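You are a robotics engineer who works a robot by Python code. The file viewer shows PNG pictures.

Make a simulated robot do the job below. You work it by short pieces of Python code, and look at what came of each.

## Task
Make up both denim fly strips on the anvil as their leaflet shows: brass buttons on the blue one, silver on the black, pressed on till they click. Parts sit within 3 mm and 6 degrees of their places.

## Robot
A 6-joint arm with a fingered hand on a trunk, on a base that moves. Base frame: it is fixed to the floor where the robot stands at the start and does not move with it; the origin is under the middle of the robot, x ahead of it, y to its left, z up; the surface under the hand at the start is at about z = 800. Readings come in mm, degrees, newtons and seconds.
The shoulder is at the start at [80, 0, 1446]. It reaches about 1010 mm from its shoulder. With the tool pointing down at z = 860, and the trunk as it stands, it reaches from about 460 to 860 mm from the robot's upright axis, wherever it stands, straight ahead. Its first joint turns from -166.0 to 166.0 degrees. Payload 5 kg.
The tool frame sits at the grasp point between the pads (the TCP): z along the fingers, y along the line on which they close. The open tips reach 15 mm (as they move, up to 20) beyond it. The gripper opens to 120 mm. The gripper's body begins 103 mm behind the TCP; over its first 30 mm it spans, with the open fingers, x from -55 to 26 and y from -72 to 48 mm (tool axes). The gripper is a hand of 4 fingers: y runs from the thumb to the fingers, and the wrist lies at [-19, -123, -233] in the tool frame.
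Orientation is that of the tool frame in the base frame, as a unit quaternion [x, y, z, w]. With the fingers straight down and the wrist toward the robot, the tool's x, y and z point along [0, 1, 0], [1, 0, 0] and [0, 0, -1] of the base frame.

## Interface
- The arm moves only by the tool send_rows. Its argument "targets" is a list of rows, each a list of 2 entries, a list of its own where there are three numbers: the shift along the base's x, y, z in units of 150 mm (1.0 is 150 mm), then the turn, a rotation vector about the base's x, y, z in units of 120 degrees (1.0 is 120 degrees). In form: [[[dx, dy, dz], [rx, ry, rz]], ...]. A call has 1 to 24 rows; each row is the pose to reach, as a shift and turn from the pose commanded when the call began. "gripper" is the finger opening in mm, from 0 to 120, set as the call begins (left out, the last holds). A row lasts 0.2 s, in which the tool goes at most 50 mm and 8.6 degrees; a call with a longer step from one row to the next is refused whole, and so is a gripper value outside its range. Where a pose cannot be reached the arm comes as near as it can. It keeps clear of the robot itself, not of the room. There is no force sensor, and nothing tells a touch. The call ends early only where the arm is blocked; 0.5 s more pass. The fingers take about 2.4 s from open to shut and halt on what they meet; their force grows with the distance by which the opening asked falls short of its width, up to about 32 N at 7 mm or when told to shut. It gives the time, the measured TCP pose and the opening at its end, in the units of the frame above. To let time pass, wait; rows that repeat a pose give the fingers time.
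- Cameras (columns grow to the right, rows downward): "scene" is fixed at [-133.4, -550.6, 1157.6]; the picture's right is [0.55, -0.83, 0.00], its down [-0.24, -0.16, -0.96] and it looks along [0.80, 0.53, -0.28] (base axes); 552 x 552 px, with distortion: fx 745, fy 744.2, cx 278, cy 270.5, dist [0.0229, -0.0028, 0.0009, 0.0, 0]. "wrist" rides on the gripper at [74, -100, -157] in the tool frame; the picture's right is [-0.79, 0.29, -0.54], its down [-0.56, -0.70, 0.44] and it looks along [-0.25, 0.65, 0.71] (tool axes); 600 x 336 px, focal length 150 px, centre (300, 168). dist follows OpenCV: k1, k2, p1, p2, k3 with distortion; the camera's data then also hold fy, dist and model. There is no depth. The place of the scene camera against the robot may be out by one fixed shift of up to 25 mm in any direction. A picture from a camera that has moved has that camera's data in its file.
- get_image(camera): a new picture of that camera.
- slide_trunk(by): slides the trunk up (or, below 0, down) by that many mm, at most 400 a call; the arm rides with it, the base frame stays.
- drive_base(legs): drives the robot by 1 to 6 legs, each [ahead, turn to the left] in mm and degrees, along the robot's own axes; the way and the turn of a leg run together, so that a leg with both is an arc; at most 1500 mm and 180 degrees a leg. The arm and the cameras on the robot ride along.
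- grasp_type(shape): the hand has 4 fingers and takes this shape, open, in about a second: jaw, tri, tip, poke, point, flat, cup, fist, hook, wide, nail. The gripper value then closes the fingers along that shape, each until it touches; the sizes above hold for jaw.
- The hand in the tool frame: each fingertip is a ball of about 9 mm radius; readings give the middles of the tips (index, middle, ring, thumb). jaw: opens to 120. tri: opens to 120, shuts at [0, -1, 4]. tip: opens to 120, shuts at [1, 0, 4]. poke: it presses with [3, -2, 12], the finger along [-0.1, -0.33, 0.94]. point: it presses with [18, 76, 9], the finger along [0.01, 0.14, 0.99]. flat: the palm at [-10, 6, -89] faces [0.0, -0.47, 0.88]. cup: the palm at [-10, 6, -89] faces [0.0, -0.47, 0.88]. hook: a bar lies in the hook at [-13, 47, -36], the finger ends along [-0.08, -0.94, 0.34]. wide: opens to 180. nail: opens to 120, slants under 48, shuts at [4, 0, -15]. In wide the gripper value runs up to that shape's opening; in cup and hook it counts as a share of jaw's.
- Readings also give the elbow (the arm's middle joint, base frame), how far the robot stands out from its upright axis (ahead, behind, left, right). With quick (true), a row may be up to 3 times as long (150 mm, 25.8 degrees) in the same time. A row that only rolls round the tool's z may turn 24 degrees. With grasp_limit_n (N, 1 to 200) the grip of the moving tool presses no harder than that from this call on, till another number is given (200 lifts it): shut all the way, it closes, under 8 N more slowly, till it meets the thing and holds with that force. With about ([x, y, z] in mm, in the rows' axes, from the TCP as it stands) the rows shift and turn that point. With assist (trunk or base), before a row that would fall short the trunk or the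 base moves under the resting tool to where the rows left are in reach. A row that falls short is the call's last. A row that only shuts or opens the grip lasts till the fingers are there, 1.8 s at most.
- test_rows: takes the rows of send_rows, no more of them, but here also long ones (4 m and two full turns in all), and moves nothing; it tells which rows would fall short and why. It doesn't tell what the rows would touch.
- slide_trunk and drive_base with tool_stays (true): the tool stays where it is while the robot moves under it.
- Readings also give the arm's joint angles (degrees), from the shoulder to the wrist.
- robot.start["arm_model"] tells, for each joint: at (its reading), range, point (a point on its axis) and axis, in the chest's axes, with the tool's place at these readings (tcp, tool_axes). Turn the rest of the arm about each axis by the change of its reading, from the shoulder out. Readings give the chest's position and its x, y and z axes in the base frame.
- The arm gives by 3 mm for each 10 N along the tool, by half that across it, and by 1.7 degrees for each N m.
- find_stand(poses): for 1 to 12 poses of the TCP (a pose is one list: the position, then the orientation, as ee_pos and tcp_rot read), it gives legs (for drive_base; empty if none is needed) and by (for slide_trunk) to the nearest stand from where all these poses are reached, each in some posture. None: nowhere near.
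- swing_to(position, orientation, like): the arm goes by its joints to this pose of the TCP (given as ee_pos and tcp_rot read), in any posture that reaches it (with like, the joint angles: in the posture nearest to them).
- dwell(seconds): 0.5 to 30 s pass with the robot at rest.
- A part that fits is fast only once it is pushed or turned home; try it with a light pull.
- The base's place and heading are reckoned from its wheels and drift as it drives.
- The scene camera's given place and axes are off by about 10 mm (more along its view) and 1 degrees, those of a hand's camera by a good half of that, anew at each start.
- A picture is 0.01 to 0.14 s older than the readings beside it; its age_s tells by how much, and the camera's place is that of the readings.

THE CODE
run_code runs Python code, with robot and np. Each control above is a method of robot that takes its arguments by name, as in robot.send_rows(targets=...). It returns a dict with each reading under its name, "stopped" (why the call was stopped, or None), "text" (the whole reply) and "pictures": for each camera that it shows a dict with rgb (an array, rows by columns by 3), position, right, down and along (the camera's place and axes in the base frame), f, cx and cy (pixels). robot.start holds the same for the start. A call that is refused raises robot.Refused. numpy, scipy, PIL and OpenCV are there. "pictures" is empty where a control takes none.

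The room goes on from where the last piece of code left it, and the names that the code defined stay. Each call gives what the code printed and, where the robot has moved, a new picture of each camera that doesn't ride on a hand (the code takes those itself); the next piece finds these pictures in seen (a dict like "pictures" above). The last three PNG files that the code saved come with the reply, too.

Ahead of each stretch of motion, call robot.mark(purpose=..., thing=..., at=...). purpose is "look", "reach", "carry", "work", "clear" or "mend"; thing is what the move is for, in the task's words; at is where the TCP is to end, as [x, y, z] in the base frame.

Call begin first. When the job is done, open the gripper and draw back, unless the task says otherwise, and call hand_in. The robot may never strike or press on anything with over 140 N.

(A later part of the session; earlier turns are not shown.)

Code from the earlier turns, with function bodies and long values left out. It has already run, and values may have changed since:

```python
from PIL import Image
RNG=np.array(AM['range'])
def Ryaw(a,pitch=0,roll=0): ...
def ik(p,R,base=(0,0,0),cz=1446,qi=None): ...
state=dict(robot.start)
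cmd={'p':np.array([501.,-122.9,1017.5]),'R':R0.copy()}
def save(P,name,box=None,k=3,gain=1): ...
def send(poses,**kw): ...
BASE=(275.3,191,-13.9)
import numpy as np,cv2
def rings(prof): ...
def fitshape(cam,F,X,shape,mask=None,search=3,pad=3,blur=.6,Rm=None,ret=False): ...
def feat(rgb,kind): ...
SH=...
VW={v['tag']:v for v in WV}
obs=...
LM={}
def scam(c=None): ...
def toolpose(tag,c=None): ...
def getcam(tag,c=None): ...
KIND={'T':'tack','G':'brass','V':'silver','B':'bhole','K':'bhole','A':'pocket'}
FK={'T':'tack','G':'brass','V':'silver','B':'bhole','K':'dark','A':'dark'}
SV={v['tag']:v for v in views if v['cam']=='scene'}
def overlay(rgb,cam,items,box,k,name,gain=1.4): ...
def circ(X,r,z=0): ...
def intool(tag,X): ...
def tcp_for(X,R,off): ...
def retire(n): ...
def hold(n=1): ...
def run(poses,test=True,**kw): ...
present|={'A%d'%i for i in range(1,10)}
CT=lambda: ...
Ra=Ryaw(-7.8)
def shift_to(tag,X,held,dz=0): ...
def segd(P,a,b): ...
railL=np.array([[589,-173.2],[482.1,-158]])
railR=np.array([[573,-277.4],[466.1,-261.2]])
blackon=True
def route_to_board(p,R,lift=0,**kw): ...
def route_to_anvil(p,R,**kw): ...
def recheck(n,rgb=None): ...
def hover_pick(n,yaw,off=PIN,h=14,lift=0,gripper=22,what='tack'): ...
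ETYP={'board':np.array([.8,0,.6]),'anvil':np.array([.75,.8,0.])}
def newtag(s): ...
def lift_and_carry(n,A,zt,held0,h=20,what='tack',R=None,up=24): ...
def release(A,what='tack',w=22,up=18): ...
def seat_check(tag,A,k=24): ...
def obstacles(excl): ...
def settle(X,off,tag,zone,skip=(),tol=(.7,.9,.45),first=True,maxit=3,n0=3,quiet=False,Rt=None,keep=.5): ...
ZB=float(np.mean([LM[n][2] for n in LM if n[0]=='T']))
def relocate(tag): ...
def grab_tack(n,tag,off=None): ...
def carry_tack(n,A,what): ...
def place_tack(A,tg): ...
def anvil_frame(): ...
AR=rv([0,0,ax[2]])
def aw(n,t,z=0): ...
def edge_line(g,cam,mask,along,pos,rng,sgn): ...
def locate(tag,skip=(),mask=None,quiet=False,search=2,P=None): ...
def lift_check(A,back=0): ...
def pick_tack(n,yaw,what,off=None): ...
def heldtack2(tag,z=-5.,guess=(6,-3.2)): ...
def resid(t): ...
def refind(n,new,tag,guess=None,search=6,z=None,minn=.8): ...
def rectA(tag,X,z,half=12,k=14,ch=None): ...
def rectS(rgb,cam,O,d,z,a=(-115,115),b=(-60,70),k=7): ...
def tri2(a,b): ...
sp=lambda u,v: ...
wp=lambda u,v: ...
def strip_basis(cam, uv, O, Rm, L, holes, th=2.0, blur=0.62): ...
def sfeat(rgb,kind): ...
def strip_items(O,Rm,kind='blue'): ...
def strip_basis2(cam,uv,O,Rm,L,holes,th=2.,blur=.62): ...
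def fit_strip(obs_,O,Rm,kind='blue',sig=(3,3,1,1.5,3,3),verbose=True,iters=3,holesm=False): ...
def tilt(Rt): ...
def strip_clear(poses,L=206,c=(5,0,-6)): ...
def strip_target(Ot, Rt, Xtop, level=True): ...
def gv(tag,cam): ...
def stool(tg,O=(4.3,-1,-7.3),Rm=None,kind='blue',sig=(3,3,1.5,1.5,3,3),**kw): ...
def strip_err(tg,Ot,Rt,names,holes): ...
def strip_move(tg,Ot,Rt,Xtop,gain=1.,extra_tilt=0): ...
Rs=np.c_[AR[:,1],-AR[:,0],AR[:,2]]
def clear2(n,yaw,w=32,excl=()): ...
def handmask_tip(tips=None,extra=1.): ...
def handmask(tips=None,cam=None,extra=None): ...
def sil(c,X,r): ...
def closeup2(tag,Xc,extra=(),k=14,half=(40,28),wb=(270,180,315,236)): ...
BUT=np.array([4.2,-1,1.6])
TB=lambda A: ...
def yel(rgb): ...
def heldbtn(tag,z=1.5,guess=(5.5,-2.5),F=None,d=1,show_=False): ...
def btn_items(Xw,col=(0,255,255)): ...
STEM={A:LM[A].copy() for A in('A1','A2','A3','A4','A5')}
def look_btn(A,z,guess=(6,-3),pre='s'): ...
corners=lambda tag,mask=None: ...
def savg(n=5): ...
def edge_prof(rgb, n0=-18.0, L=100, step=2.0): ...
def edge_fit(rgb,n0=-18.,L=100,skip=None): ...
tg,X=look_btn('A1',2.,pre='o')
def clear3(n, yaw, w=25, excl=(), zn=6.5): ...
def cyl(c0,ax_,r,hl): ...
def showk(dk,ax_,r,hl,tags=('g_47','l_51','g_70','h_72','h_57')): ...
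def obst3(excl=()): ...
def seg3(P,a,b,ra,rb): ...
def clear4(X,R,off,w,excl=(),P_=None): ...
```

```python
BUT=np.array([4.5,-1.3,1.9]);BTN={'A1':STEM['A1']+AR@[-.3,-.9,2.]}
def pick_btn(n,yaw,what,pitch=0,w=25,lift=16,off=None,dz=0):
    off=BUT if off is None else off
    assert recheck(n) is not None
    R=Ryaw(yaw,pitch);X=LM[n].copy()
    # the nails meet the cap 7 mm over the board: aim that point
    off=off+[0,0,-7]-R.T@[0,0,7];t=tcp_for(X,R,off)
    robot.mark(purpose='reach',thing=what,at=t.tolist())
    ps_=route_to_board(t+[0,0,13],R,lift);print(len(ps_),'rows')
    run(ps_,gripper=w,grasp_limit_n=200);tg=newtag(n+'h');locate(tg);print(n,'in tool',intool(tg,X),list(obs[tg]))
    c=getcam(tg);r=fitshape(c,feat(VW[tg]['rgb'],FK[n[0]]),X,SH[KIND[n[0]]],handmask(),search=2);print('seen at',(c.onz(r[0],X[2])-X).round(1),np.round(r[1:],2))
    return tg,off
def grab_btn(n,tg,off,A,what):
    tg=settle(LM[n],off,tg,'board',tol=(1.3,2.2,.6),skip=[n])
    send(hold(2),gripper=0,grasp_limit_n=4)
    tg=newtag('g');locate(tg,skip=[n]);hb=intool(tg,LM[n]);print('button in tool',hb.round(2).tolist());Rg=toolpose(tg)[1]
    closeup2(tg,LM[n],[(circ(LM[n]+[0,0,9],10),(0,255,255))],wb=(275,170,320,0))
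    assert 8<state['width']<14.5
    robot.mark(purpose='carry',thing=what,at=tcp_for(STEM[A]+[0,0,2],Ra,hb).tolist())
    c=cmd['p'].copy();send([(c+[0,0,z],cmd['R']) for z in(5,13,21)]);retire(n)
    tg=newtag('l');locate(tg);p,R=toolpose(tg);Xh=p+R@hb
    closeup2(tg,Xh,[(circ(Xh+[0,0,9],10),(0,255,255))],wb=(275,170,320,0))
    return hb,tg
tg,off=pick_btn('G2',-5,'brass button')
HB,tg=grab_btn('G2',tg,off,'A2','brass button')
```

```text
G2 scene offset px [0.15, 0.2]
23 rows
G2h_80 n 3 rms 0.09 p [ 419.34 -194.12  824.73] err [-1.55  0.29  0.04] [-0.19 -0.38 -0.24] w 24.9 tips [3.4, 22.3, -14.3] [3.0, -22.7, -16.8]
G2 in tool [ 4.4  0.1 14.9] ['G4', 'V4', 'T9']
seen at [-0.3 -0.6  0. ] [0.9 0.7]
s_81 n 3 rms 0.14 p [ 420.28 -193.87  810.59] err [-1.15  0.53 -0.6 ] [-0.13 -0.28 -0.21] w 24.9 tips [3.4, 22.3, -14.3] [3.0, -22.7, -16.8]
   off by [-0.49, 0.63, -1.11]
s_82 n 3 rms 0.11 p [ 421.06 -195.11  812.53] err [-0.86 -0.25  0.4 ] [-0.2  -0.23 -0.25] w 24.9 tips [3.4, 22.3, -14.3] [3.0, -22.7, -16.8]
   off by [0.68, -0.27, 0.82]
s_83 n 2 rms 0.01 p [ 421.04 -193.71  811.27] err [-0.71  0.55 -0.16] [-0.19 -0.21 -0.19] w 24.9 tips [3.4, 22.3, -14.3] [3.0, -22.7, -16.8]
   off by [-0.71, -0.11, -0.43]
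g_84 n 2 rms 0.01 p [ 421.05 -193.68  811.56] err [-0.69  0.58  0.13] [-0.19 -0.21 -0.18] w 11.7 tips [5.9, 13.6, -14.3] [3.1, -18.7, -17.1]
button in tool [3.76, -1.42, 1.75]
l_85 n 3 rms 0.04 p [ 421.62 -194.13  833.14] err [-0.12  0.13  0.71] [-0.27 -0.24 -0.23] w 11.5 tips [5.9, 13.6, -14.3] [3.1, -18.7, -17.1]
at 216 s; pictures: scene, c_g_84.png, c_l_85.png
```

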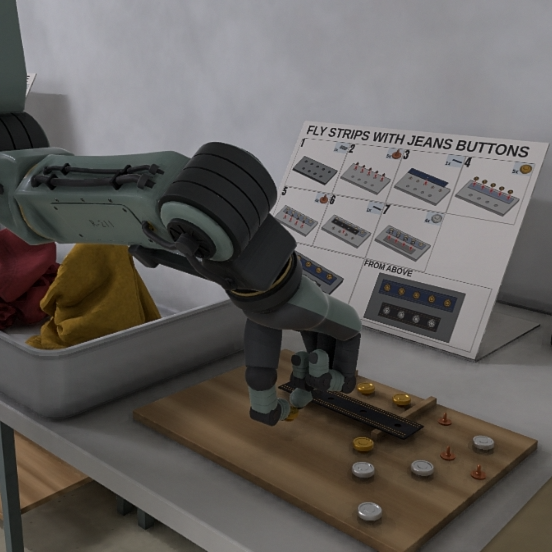

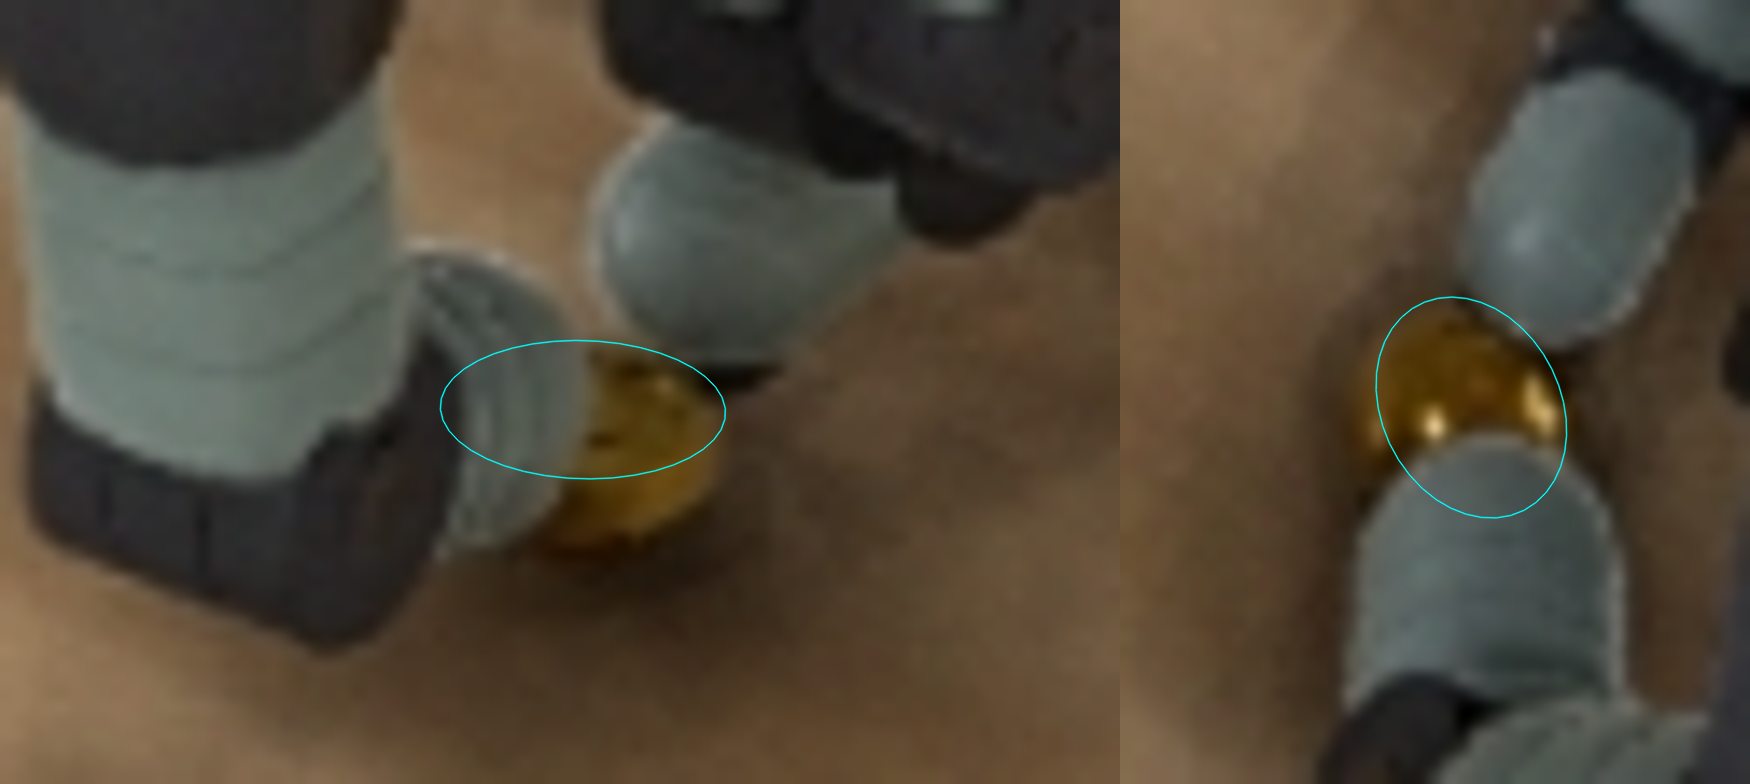

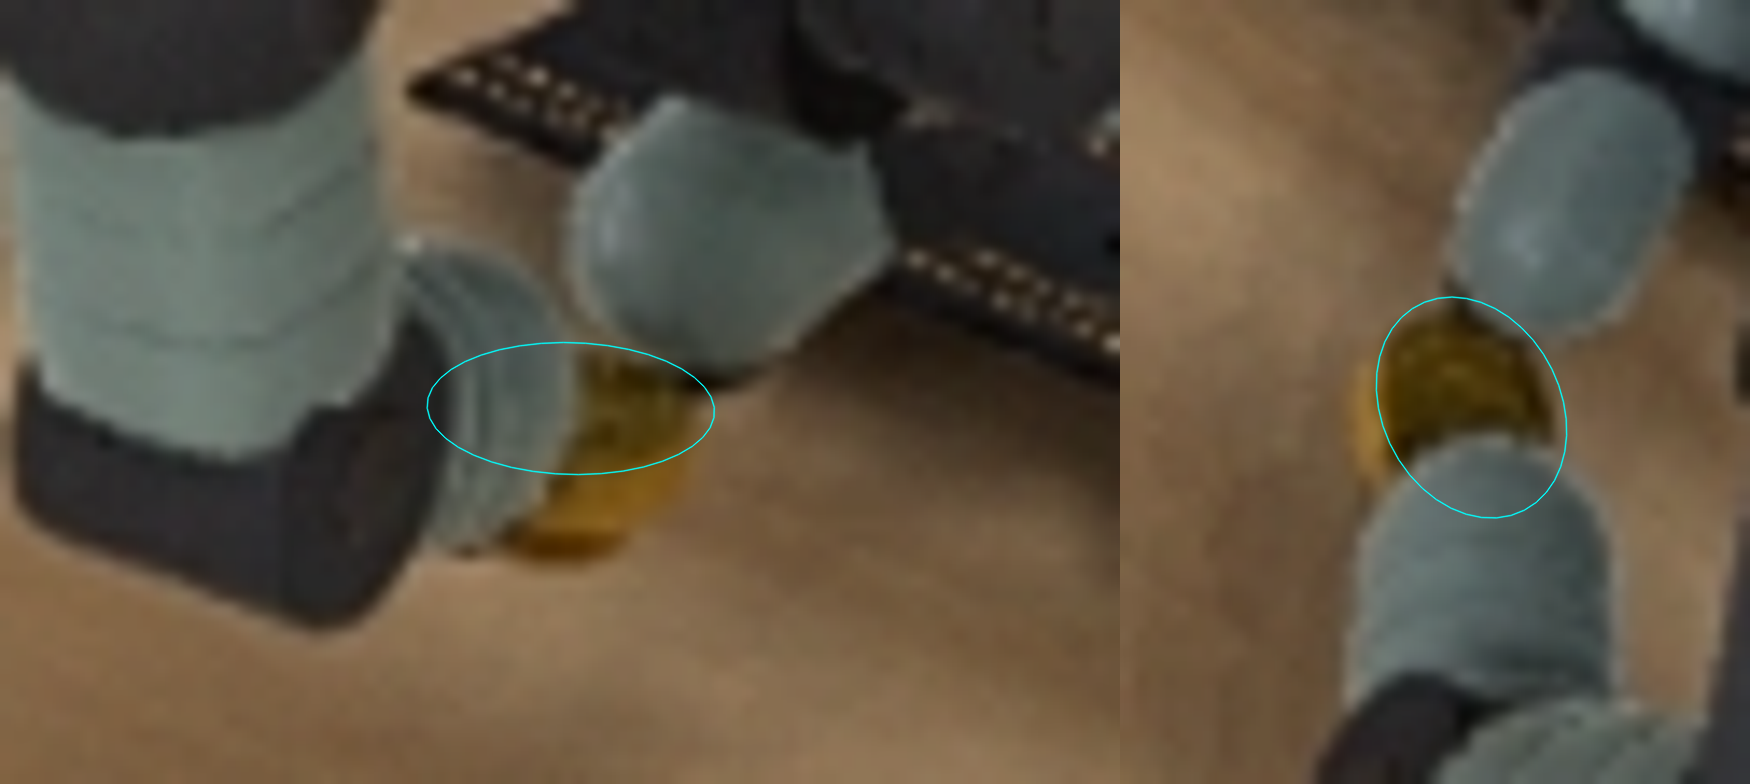

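```python
ETYP['anvil']=np.array([-.2,-.3,1.7])
def carry_btn(A,R=None,hb=(5.8,-2.8,2.2),zb=14.):
    R=Ra if R is None else R
    t=tcp_for(STEM[A]+[0,0,zb],R,hb)-ETYP['anvil']
    ps_=route_to_anvil(t,R);run(ps_)
    assert state['width']>6
    return look_btn(A,hb[2],pre='h')
tg,X=carry_btn('A2')
save(VW[tg],'b.png',box=(240,150,340,240),k=10,gain=1.5)
```

```text
h_86 n 4 rms 0.05 p [966.4  382.72 830.52] err [-0.93  1.24  1.24] [ 0.03 -0.09  0.11] w 11.0 tips [5.9, 13.6, -14.3] [3.1, -18.7, -17.1]
held [3.7, -2.79, 2.2] 0.9 0.62 vs stem [-0.92, -0.67, 13.54]
at 221 s; pictures: scene, c_h_86.png, b.png
```

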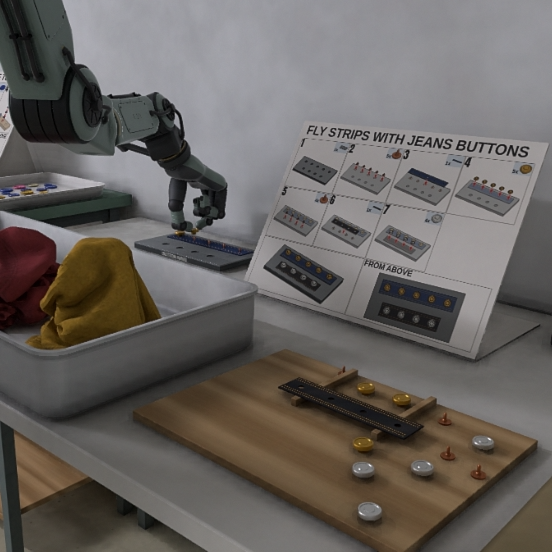

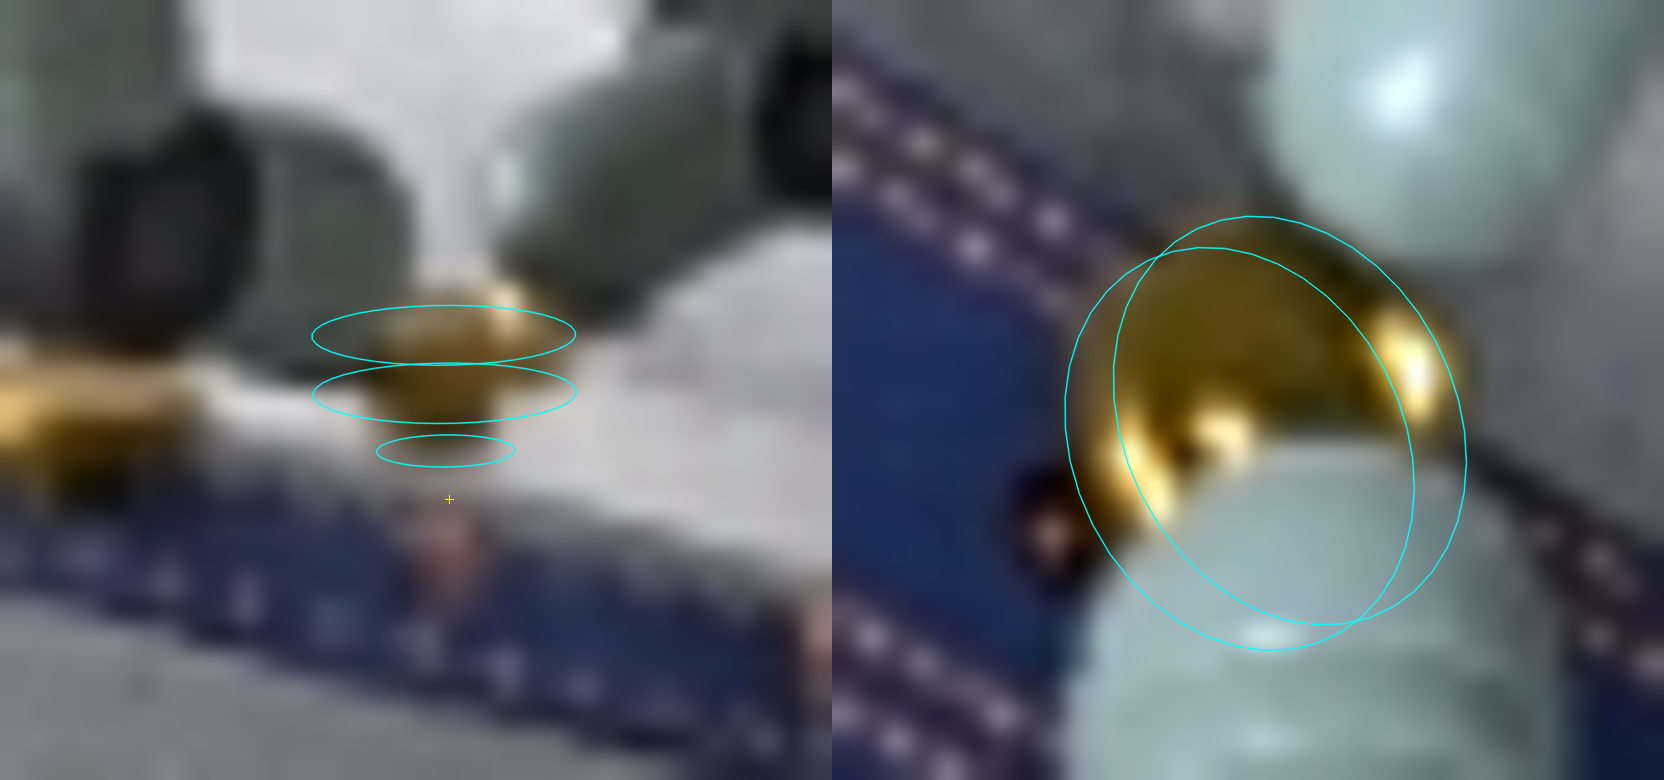

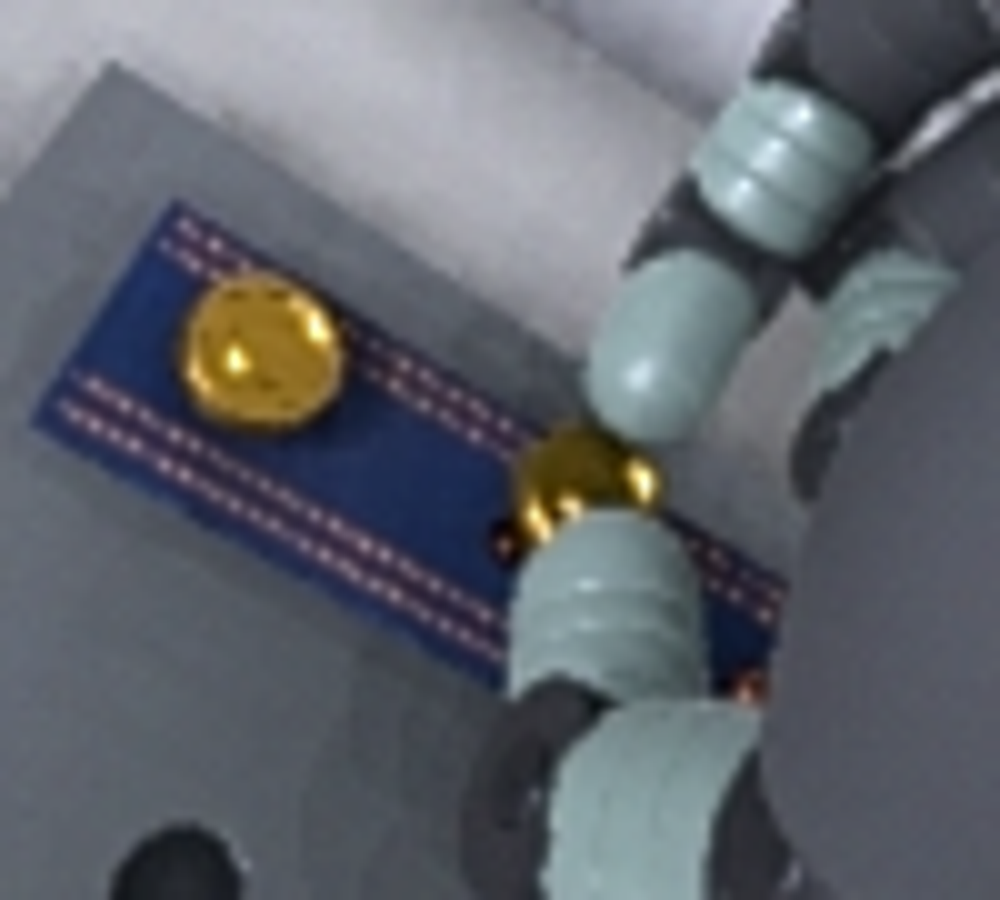

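```python
EM=np.array([0.,.4,1.3])
def insert(A,tg,X,zb=6.8,keep=.55):
    d=shift_to(tg,STEM[A]+[0,0,zb],X)+(1-keep)*(VW[tg]['err']-EM);c=cmd['p'].copy();print('step',d.round(2).tolist())
    send([(c+d*[1,1,.3],cmd['R']),(c+d*[1,1,.6],cmd['R']),(c+d,cmd['R'])])
    return look_btn(A,X[2],guess=X[:2])
X,_,_=heldbtn(tg,1.9,(4,-2.8))
tg,X=insert('A2',tg,X)
```

```text
step [0.71, 0.66, -7.07]
s_87 n 4 rms 0.08 p [967.61 382.63 823.33] err [-0.44  0.5   1.11] [ 0.08 -0.11  0.14] w 11.0 tips [5.9, 13.6, -14.3] [3.1, -18.7, -17.1]
held [3.54, -2.22, 1.9] 0.9 0.64 vs stem [0.85, -0.75, 6.65]
at 222 s; pictures: scene, c_s_87.png
```

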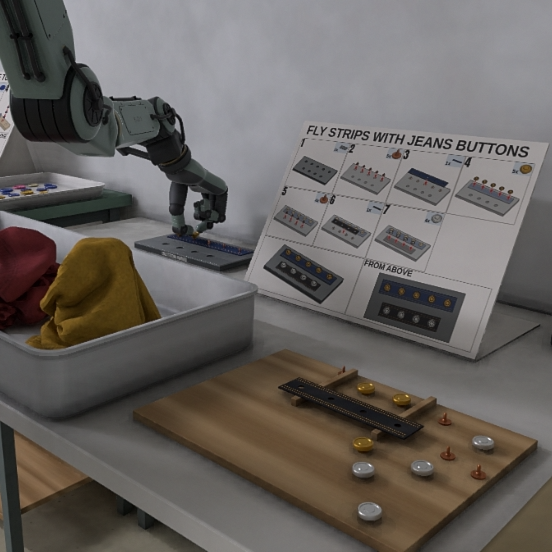

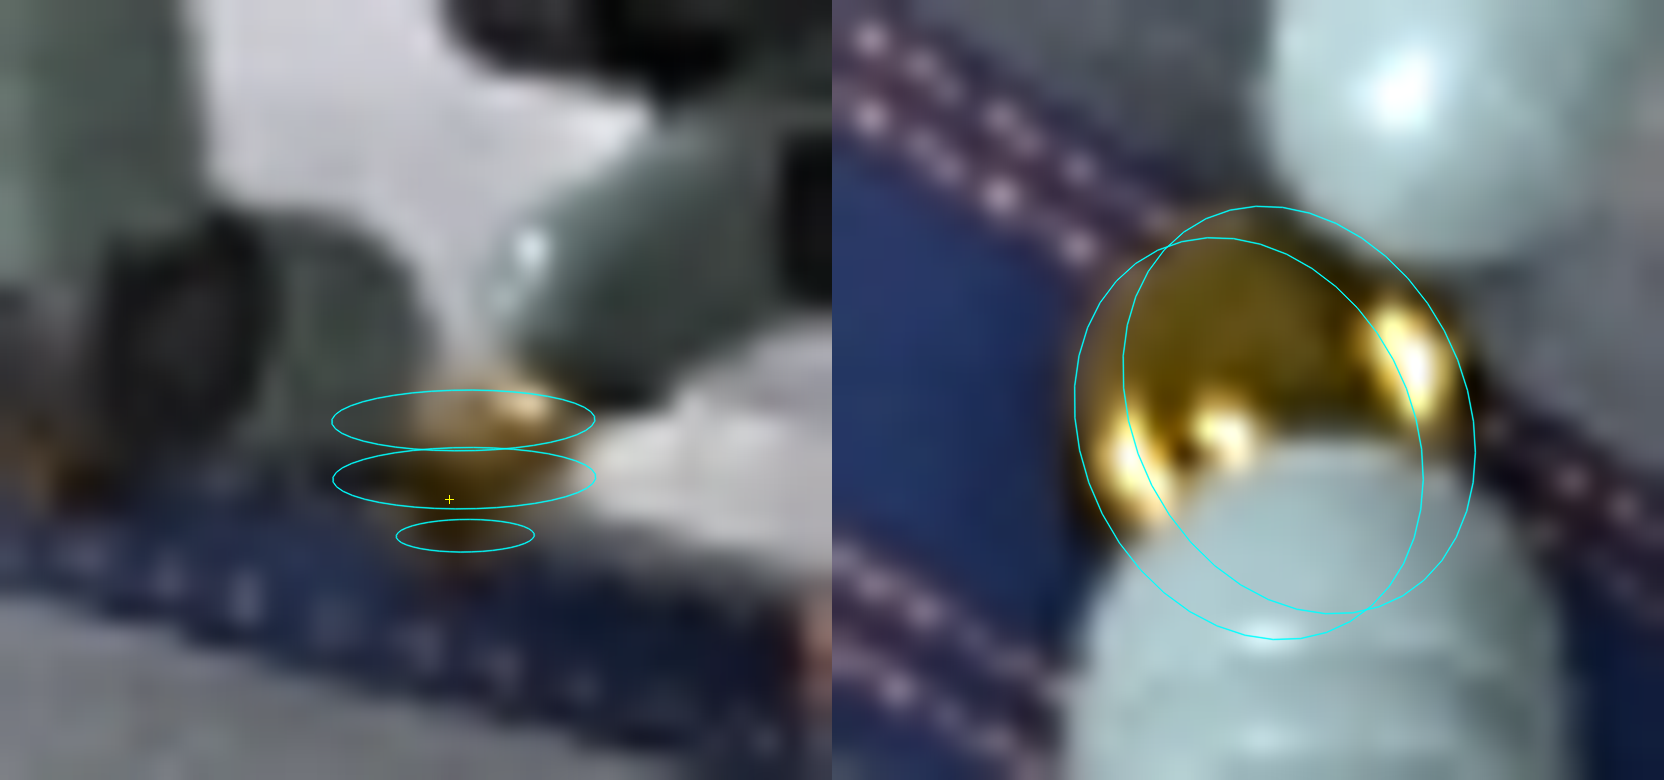

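```python
def press(A,tg,X,what,give=9.3,n0=-18.,L=100):
    d=shift_to(tg,STEM[A]+[0,0,2.],X);d[:2]*=.7;c=cmd['p'].copy();home=c+d;e0=VW[tg]['err'][2]
    robot.mark(purpose='work',thing=what,at=home.tolist())
    ex=np.array([-.4,.7,-give-1])
    send([(c+d*[1,1,.6],cmd['R']),(home+ex*.15,cmd['R']),(home+ex*.55,cmd['R']),(home+ex*.85,cmd['R']),(home+ex,cmd['R'])],grasp_limit_n=14)
    tg2,X2=look_btn(A,X[2]-.9,guess=X[:2],pre='p');print('force about %.0f N'%((VW[tg2]['err'][2]-e0)/.3),'edge',edge_fit(SV[tg2]['rgb'],n0,L))
    return home,tg2,X2
def pull(A,home,X,up=3.4,n0=-18.,L=100):
    c=cmd['p'].copy();t=home+[0,0,up];d=t-c
    send([(c+d*.55,cmd['R']),(c+d*.85,cmd['R']),(t,cmd['R'])],grasp_limit_n=5)
    tg,X2=look_btn(A,X[2],guess=X[:2],pre='q');print('edge',edge_fit(SV[tg]['rgb'],n0,L));return tg,X2
print(edge_fit(SV[tg]['rgb']))
home,tgp,Xp=press('A2',tg,X,'brass button')
```

```text
[-0.3 -0.4 -0.5]
p_88 n 4 rms 0.06 p [968.23 383.46 818.13] err [ 1.1   0.02 10.86] [ 0.34 -0.64  0.14] w 11.7 tips [5.6, 13.1, -14.5] [3.1, -18.7, -17.1]
held [3.66, -2.12, 1.0] 0.92 0.65 vs stem [1.46, 0.27, 2.36]
force about 33 N edge [-0.3 -0.4 -0.5]
at 223 s; pictures: scene, c_p_88.png
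```

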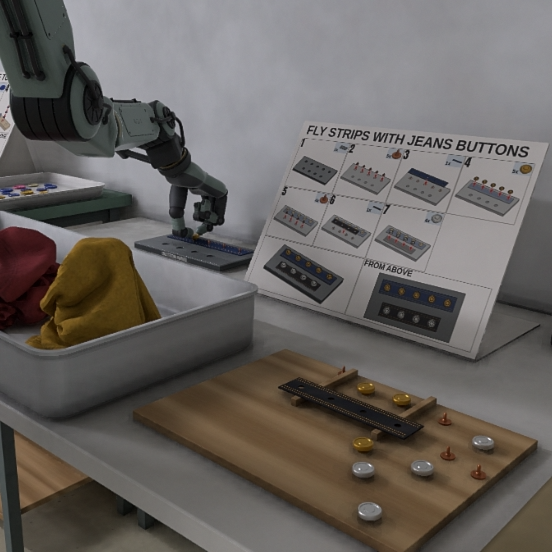

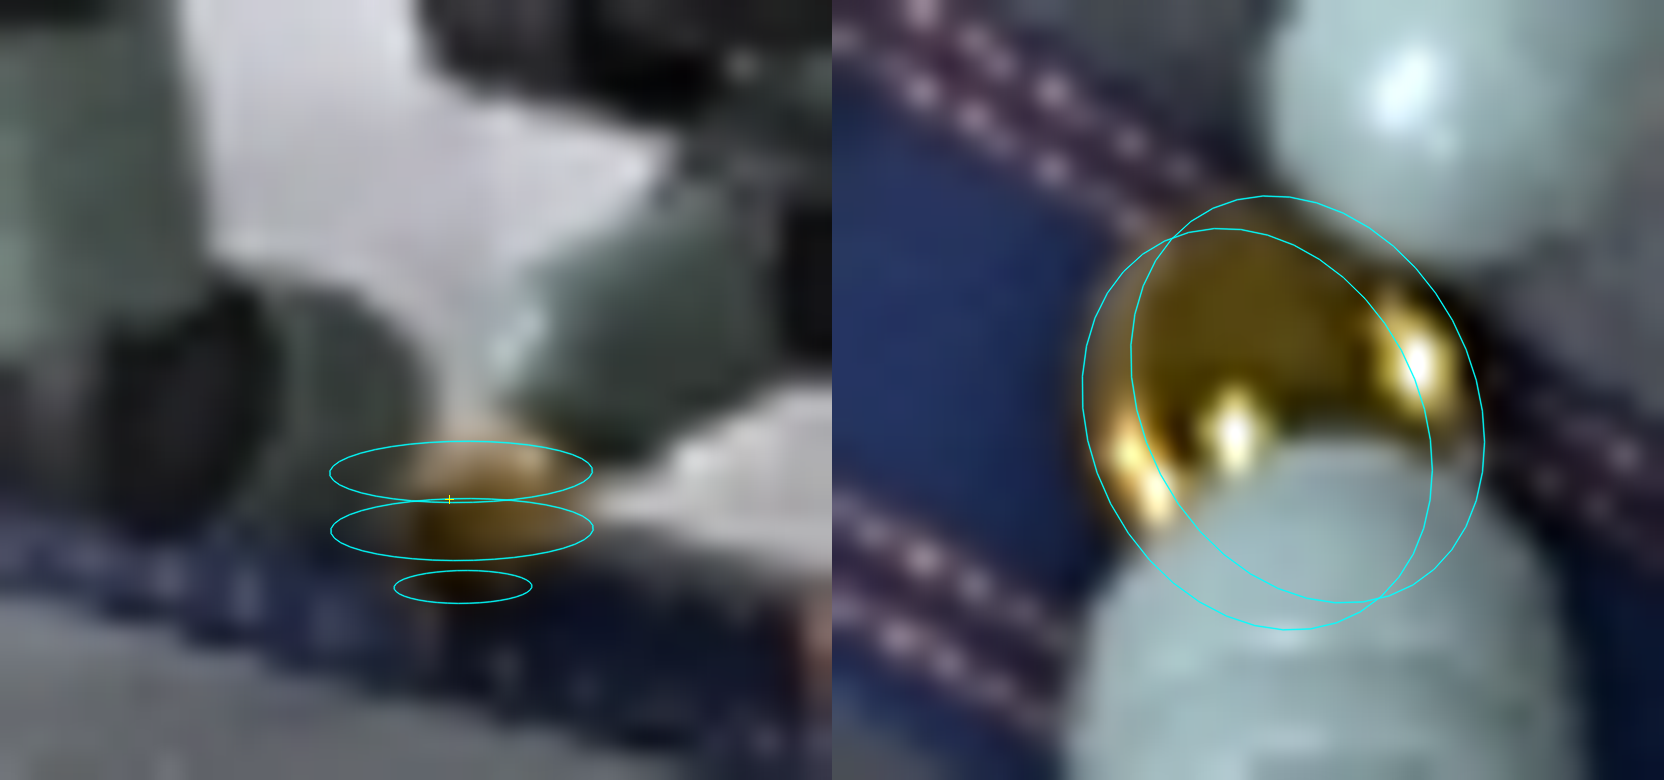

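```python
tg,X=pull('A2',home,X,up=2.9)
```

```text
q_89 n 4 rms 0.06 p [966.92 383.81 822.13] err [-0.61  1.08  1.66] [ 0.09 -0.12  0.14] w 9.5 tips [4.8, 13.5, -13.6] [4.5, -19.3, -16.1]
held [3.55, -2.65, 1.9] 0.92 0.63 vs stem [-0.43, 0.33, 5.45]
edge [ 1.7  0.6 -0.4]
at 224 s; pictures: scene, c_q_89.png
```

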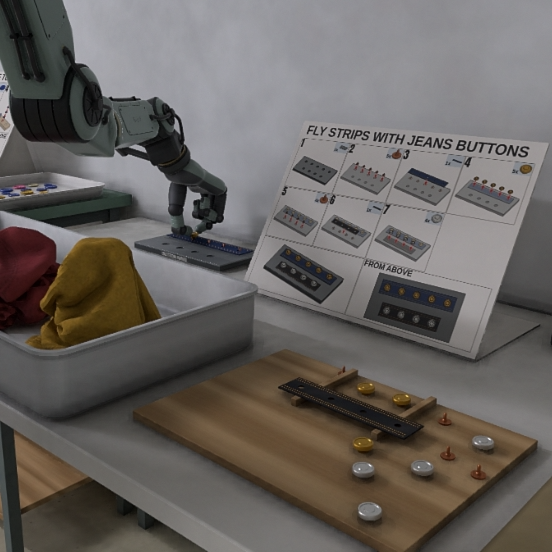

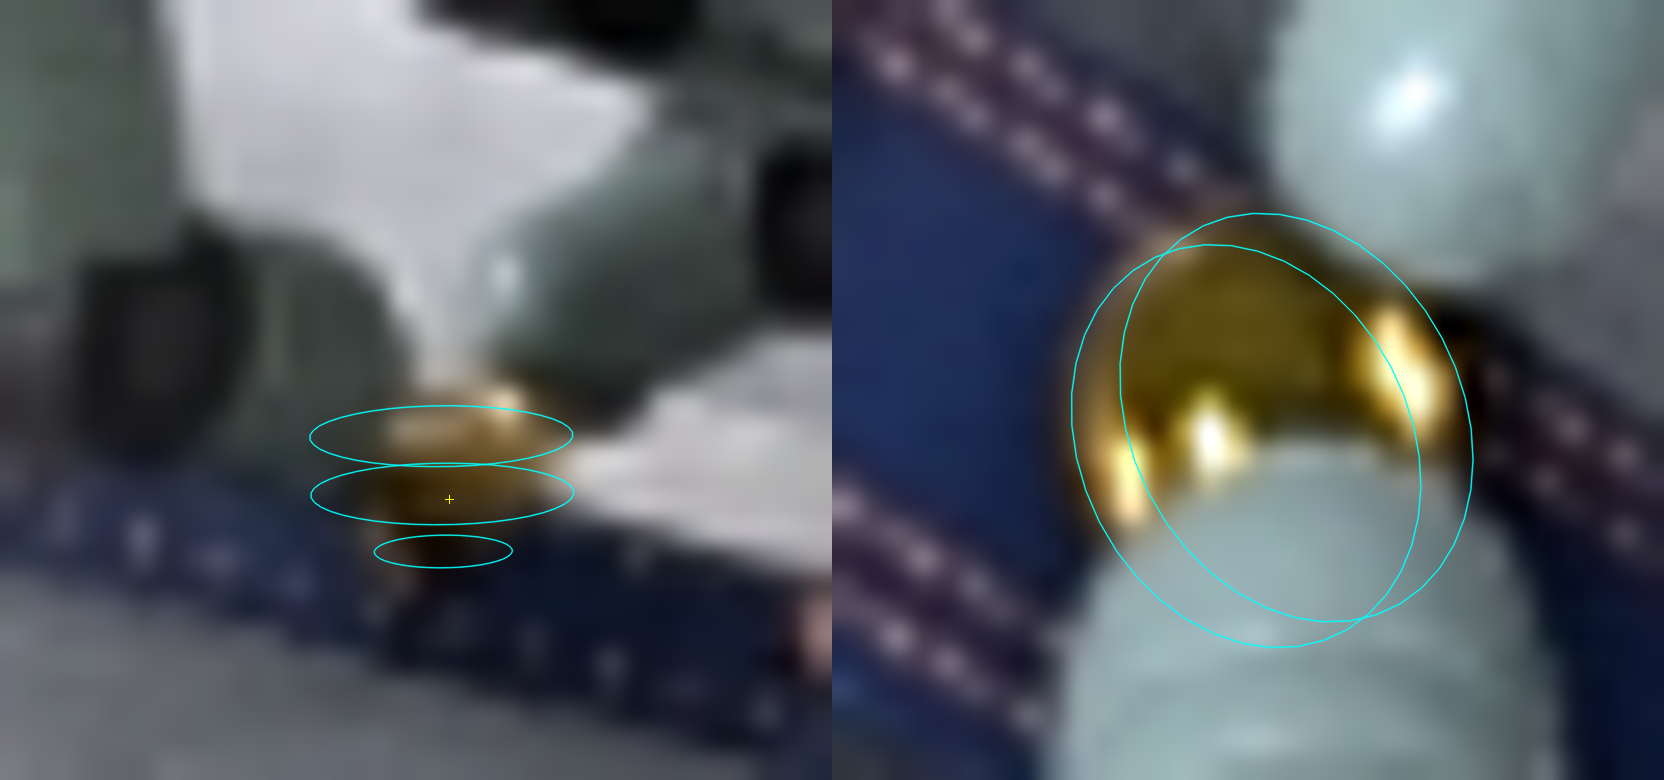

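```python
def setdown(A,tg,X,what,aim=(.45,.2),n0=-18.,L=100,zb=2.0):
    d=shift_to(tg,STEM[A]+AR@[*aim,zb],X)+.4*(VW[tg]['err']-EM)*[1,1,0]
    robot.mark(purpose='clear',thing=what,at=(cmd['p']+d+[0,0,16]).tolist())
    send([(cmd['p']+d,cmd['R'])]);tg,X=look_btn(A,X[2],guess=X[:2],pre='d');print('edge',edge_fit(SV[tg]['rgb'],n0,L));return tg,X
tg,X=setdown('A2',tg,X,'brass button')
```

```text
d_90 n 4 rms 0.06 p [967.65 383.89 820.47] err [-0.48  1.14  3.44] [ 0.1  -0.25  0.06] w 10.0 tips [4.8, 13.5, -13.6] [3.4, -19.8, -16.1]
held [3.12, -2.63, 1.9] 0.92 0.62 vs stem [0.32, 0.09, 3.78]
edge [0.7 0.5 0.3]
at 225 s; pictures: scene, c_d_90.png
```

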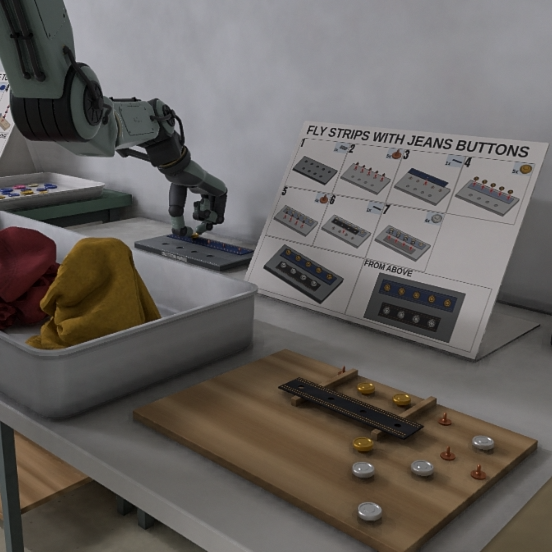

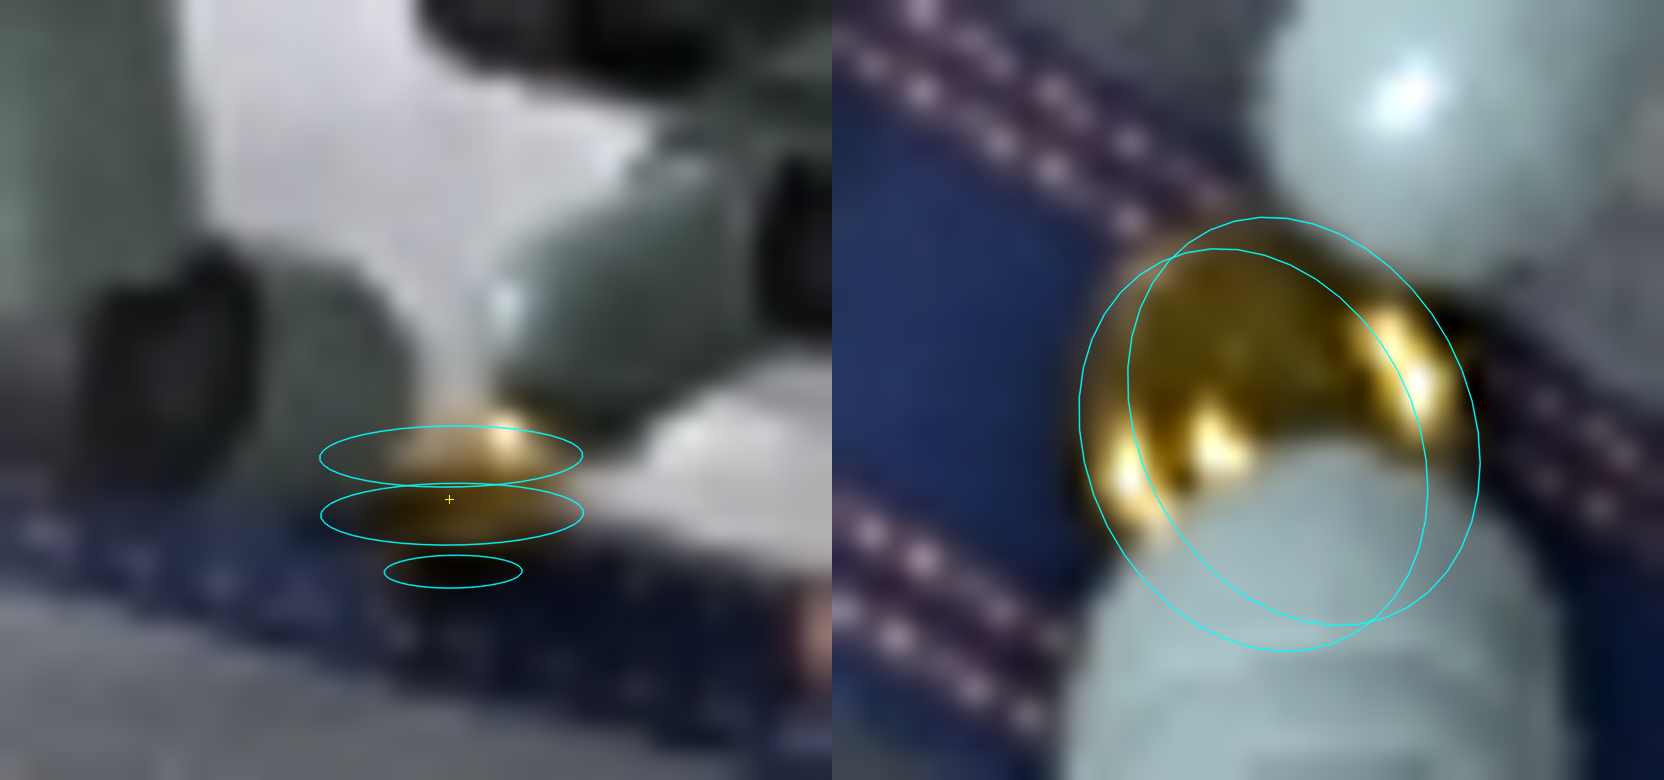

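```python
def btn_at(tag,X,z=None,feat_=yel,search=2):
    X=np.array(X,float);c=getcam(tag);rgb=VW[tag]['rgb']
    r=fitshape(c,feat_(rgb),X,SH['btn'],handmask(VW[tag]['st']['fingertips']),search=search,blur=.8);return c.onz(r[0],X[2]),round(float(r[1]),2),round(float(r[2]),2)
def strip_at(tag,z,kind='blue',O=None,sig=(2,2,.02,.02,.02,1)):
    O=aw(0,0,z) if O is None else O
    O2,Rm=fit_strip([(getcam(tag),VW[tag]['rgb'],handmask(VW[tag]['st']['fingertips']))],O,Rs,kind,sig=sig,holesm=True,verbose=False,iters=2)
    return O2,Rm
for t,dz in(('h_86',0),('s_87',0),('p_88',0),('q_89',3.6),('d_90',1.5),('d_90',1.0)):
    Y,q,v=btn_at(t,LM['A1']+[0,0,2+dz]);print(t,dz,'A1 button',((Y-LM['A1'])@AR).round(2).tolist(),q,v)
ims=[overlay(VW[t]['rgb'],getcam(t),strip_items(aw(0,0,2+dz),Rs)[:1]+btn_items(LM['A1']+[0,0,2+dz])[:1],(238,160,308,225),12,None,1.8) for t,dz in(('p_88',0),('d_90',1.3))]
Image.fromarray(np.hstack(ims)).save('b.png')
u,v=scam().proj(LM['A3']).astype(int)
ims=[overlay(SV[t]['rgb'],scam(),strip_items(aw(0,0,2),Rs)[:1]+[(LM[A]+[0,0,9.5],(255,255,0)) for A in('A3','A4','A5')],(u-50,v-24,u+50,v+16),16,None,1.8) for t in('p_88','d_90')]
Image.fromarray(np.vstack(ims)).save('a.png')
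```

```text
h_86 0 A1 button [0.66, -0.09, 2.0] 0.98 1.0
s_87 0 A1 button [0.84, 0.05, 2.0] 0.98 1.0
p_88 0 A1 button [0.96, -0.0, 2.0] 0.99 1.0
q_89 3.6 A1 button [0.2, 0.11, 5.6] 0.98 1.0
d_90 1.5 A1 button [0.56, -0.0, 3.5] 0.98 1.0
d_90 1.0 A1 button [0.87, -0.1, 3.0] 0.98 1.0
at 225 s; pictures: b.png, a.png
```

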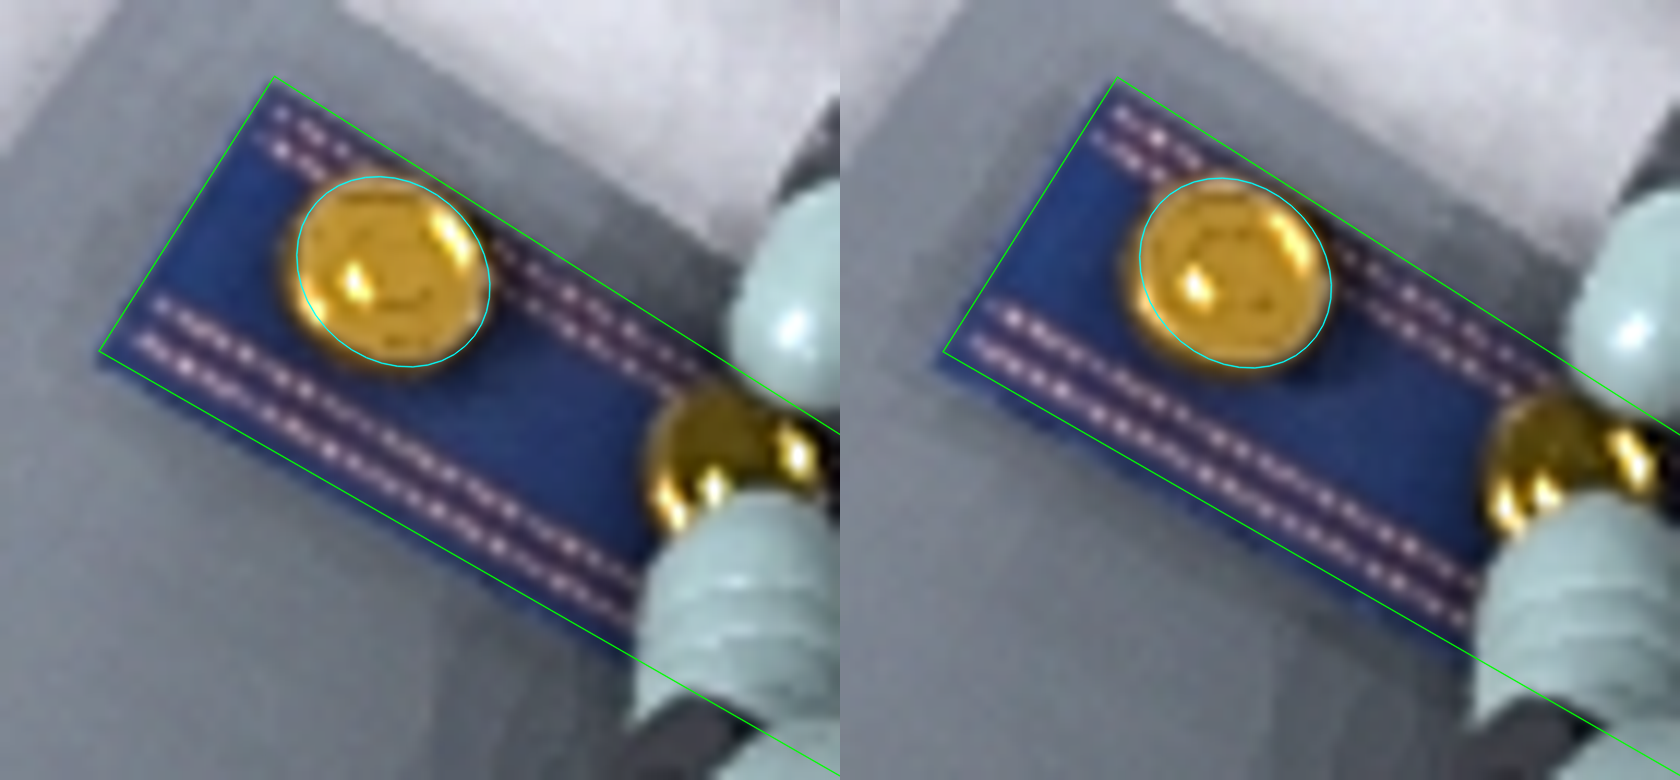

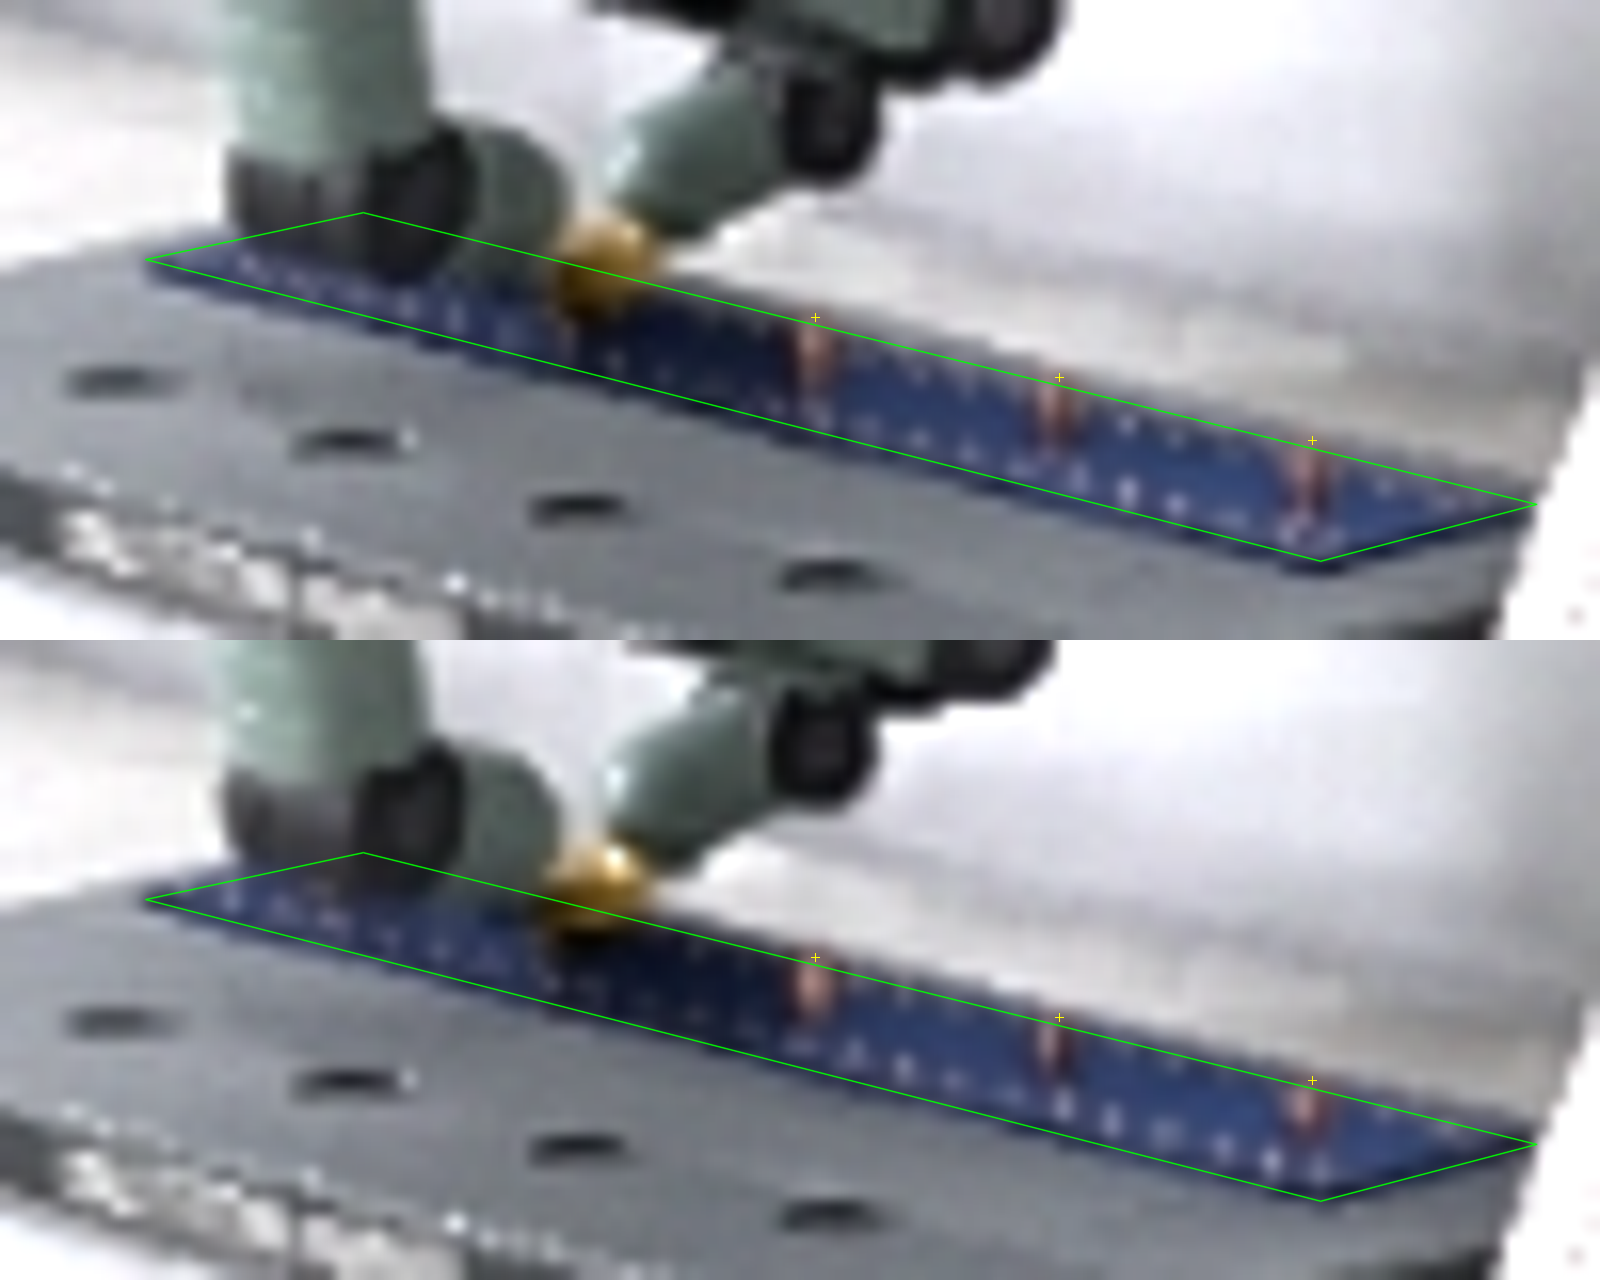

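```python
robot.mark(purpose='carry',thing='brass button',at=(cmd['p']+AR@[1.2,0,0]).tolist())
send([(cmd['p']+AR@[1.2,-.2,.3],cmd['R'])]);tg,X=look_btn('A2',1.9,guess=X[:2],pre='d');print('edge',edge_fit(SV[tg]['rgb']))
Y,q,v=btn_at(tg,LM['A1']+[0,0,2]);print('A1 button',((Y-LM['A1'])@AR).round(2).tolist(),q,v)
```

```text
d_91 n 4 rms 0.05 p [968.33 383.78 818.87] err [-0.97  1.38  1.55] [ 0.06 -0.12  0.06] w 9.9 tips [4.8, 13.5, -13.6] [3.4, -19.8, -16.1]
held [3.22, -2.63, 1.9] 0.92 0.63 vs stem [1.0, 0.16, 2.19]
edge [ 0.1 -0.  -0.2]
A1 button [0.77, -0.51, 2.0] 0.98 1.0
at 226 s; pictures: scene, c_d_91.png
```

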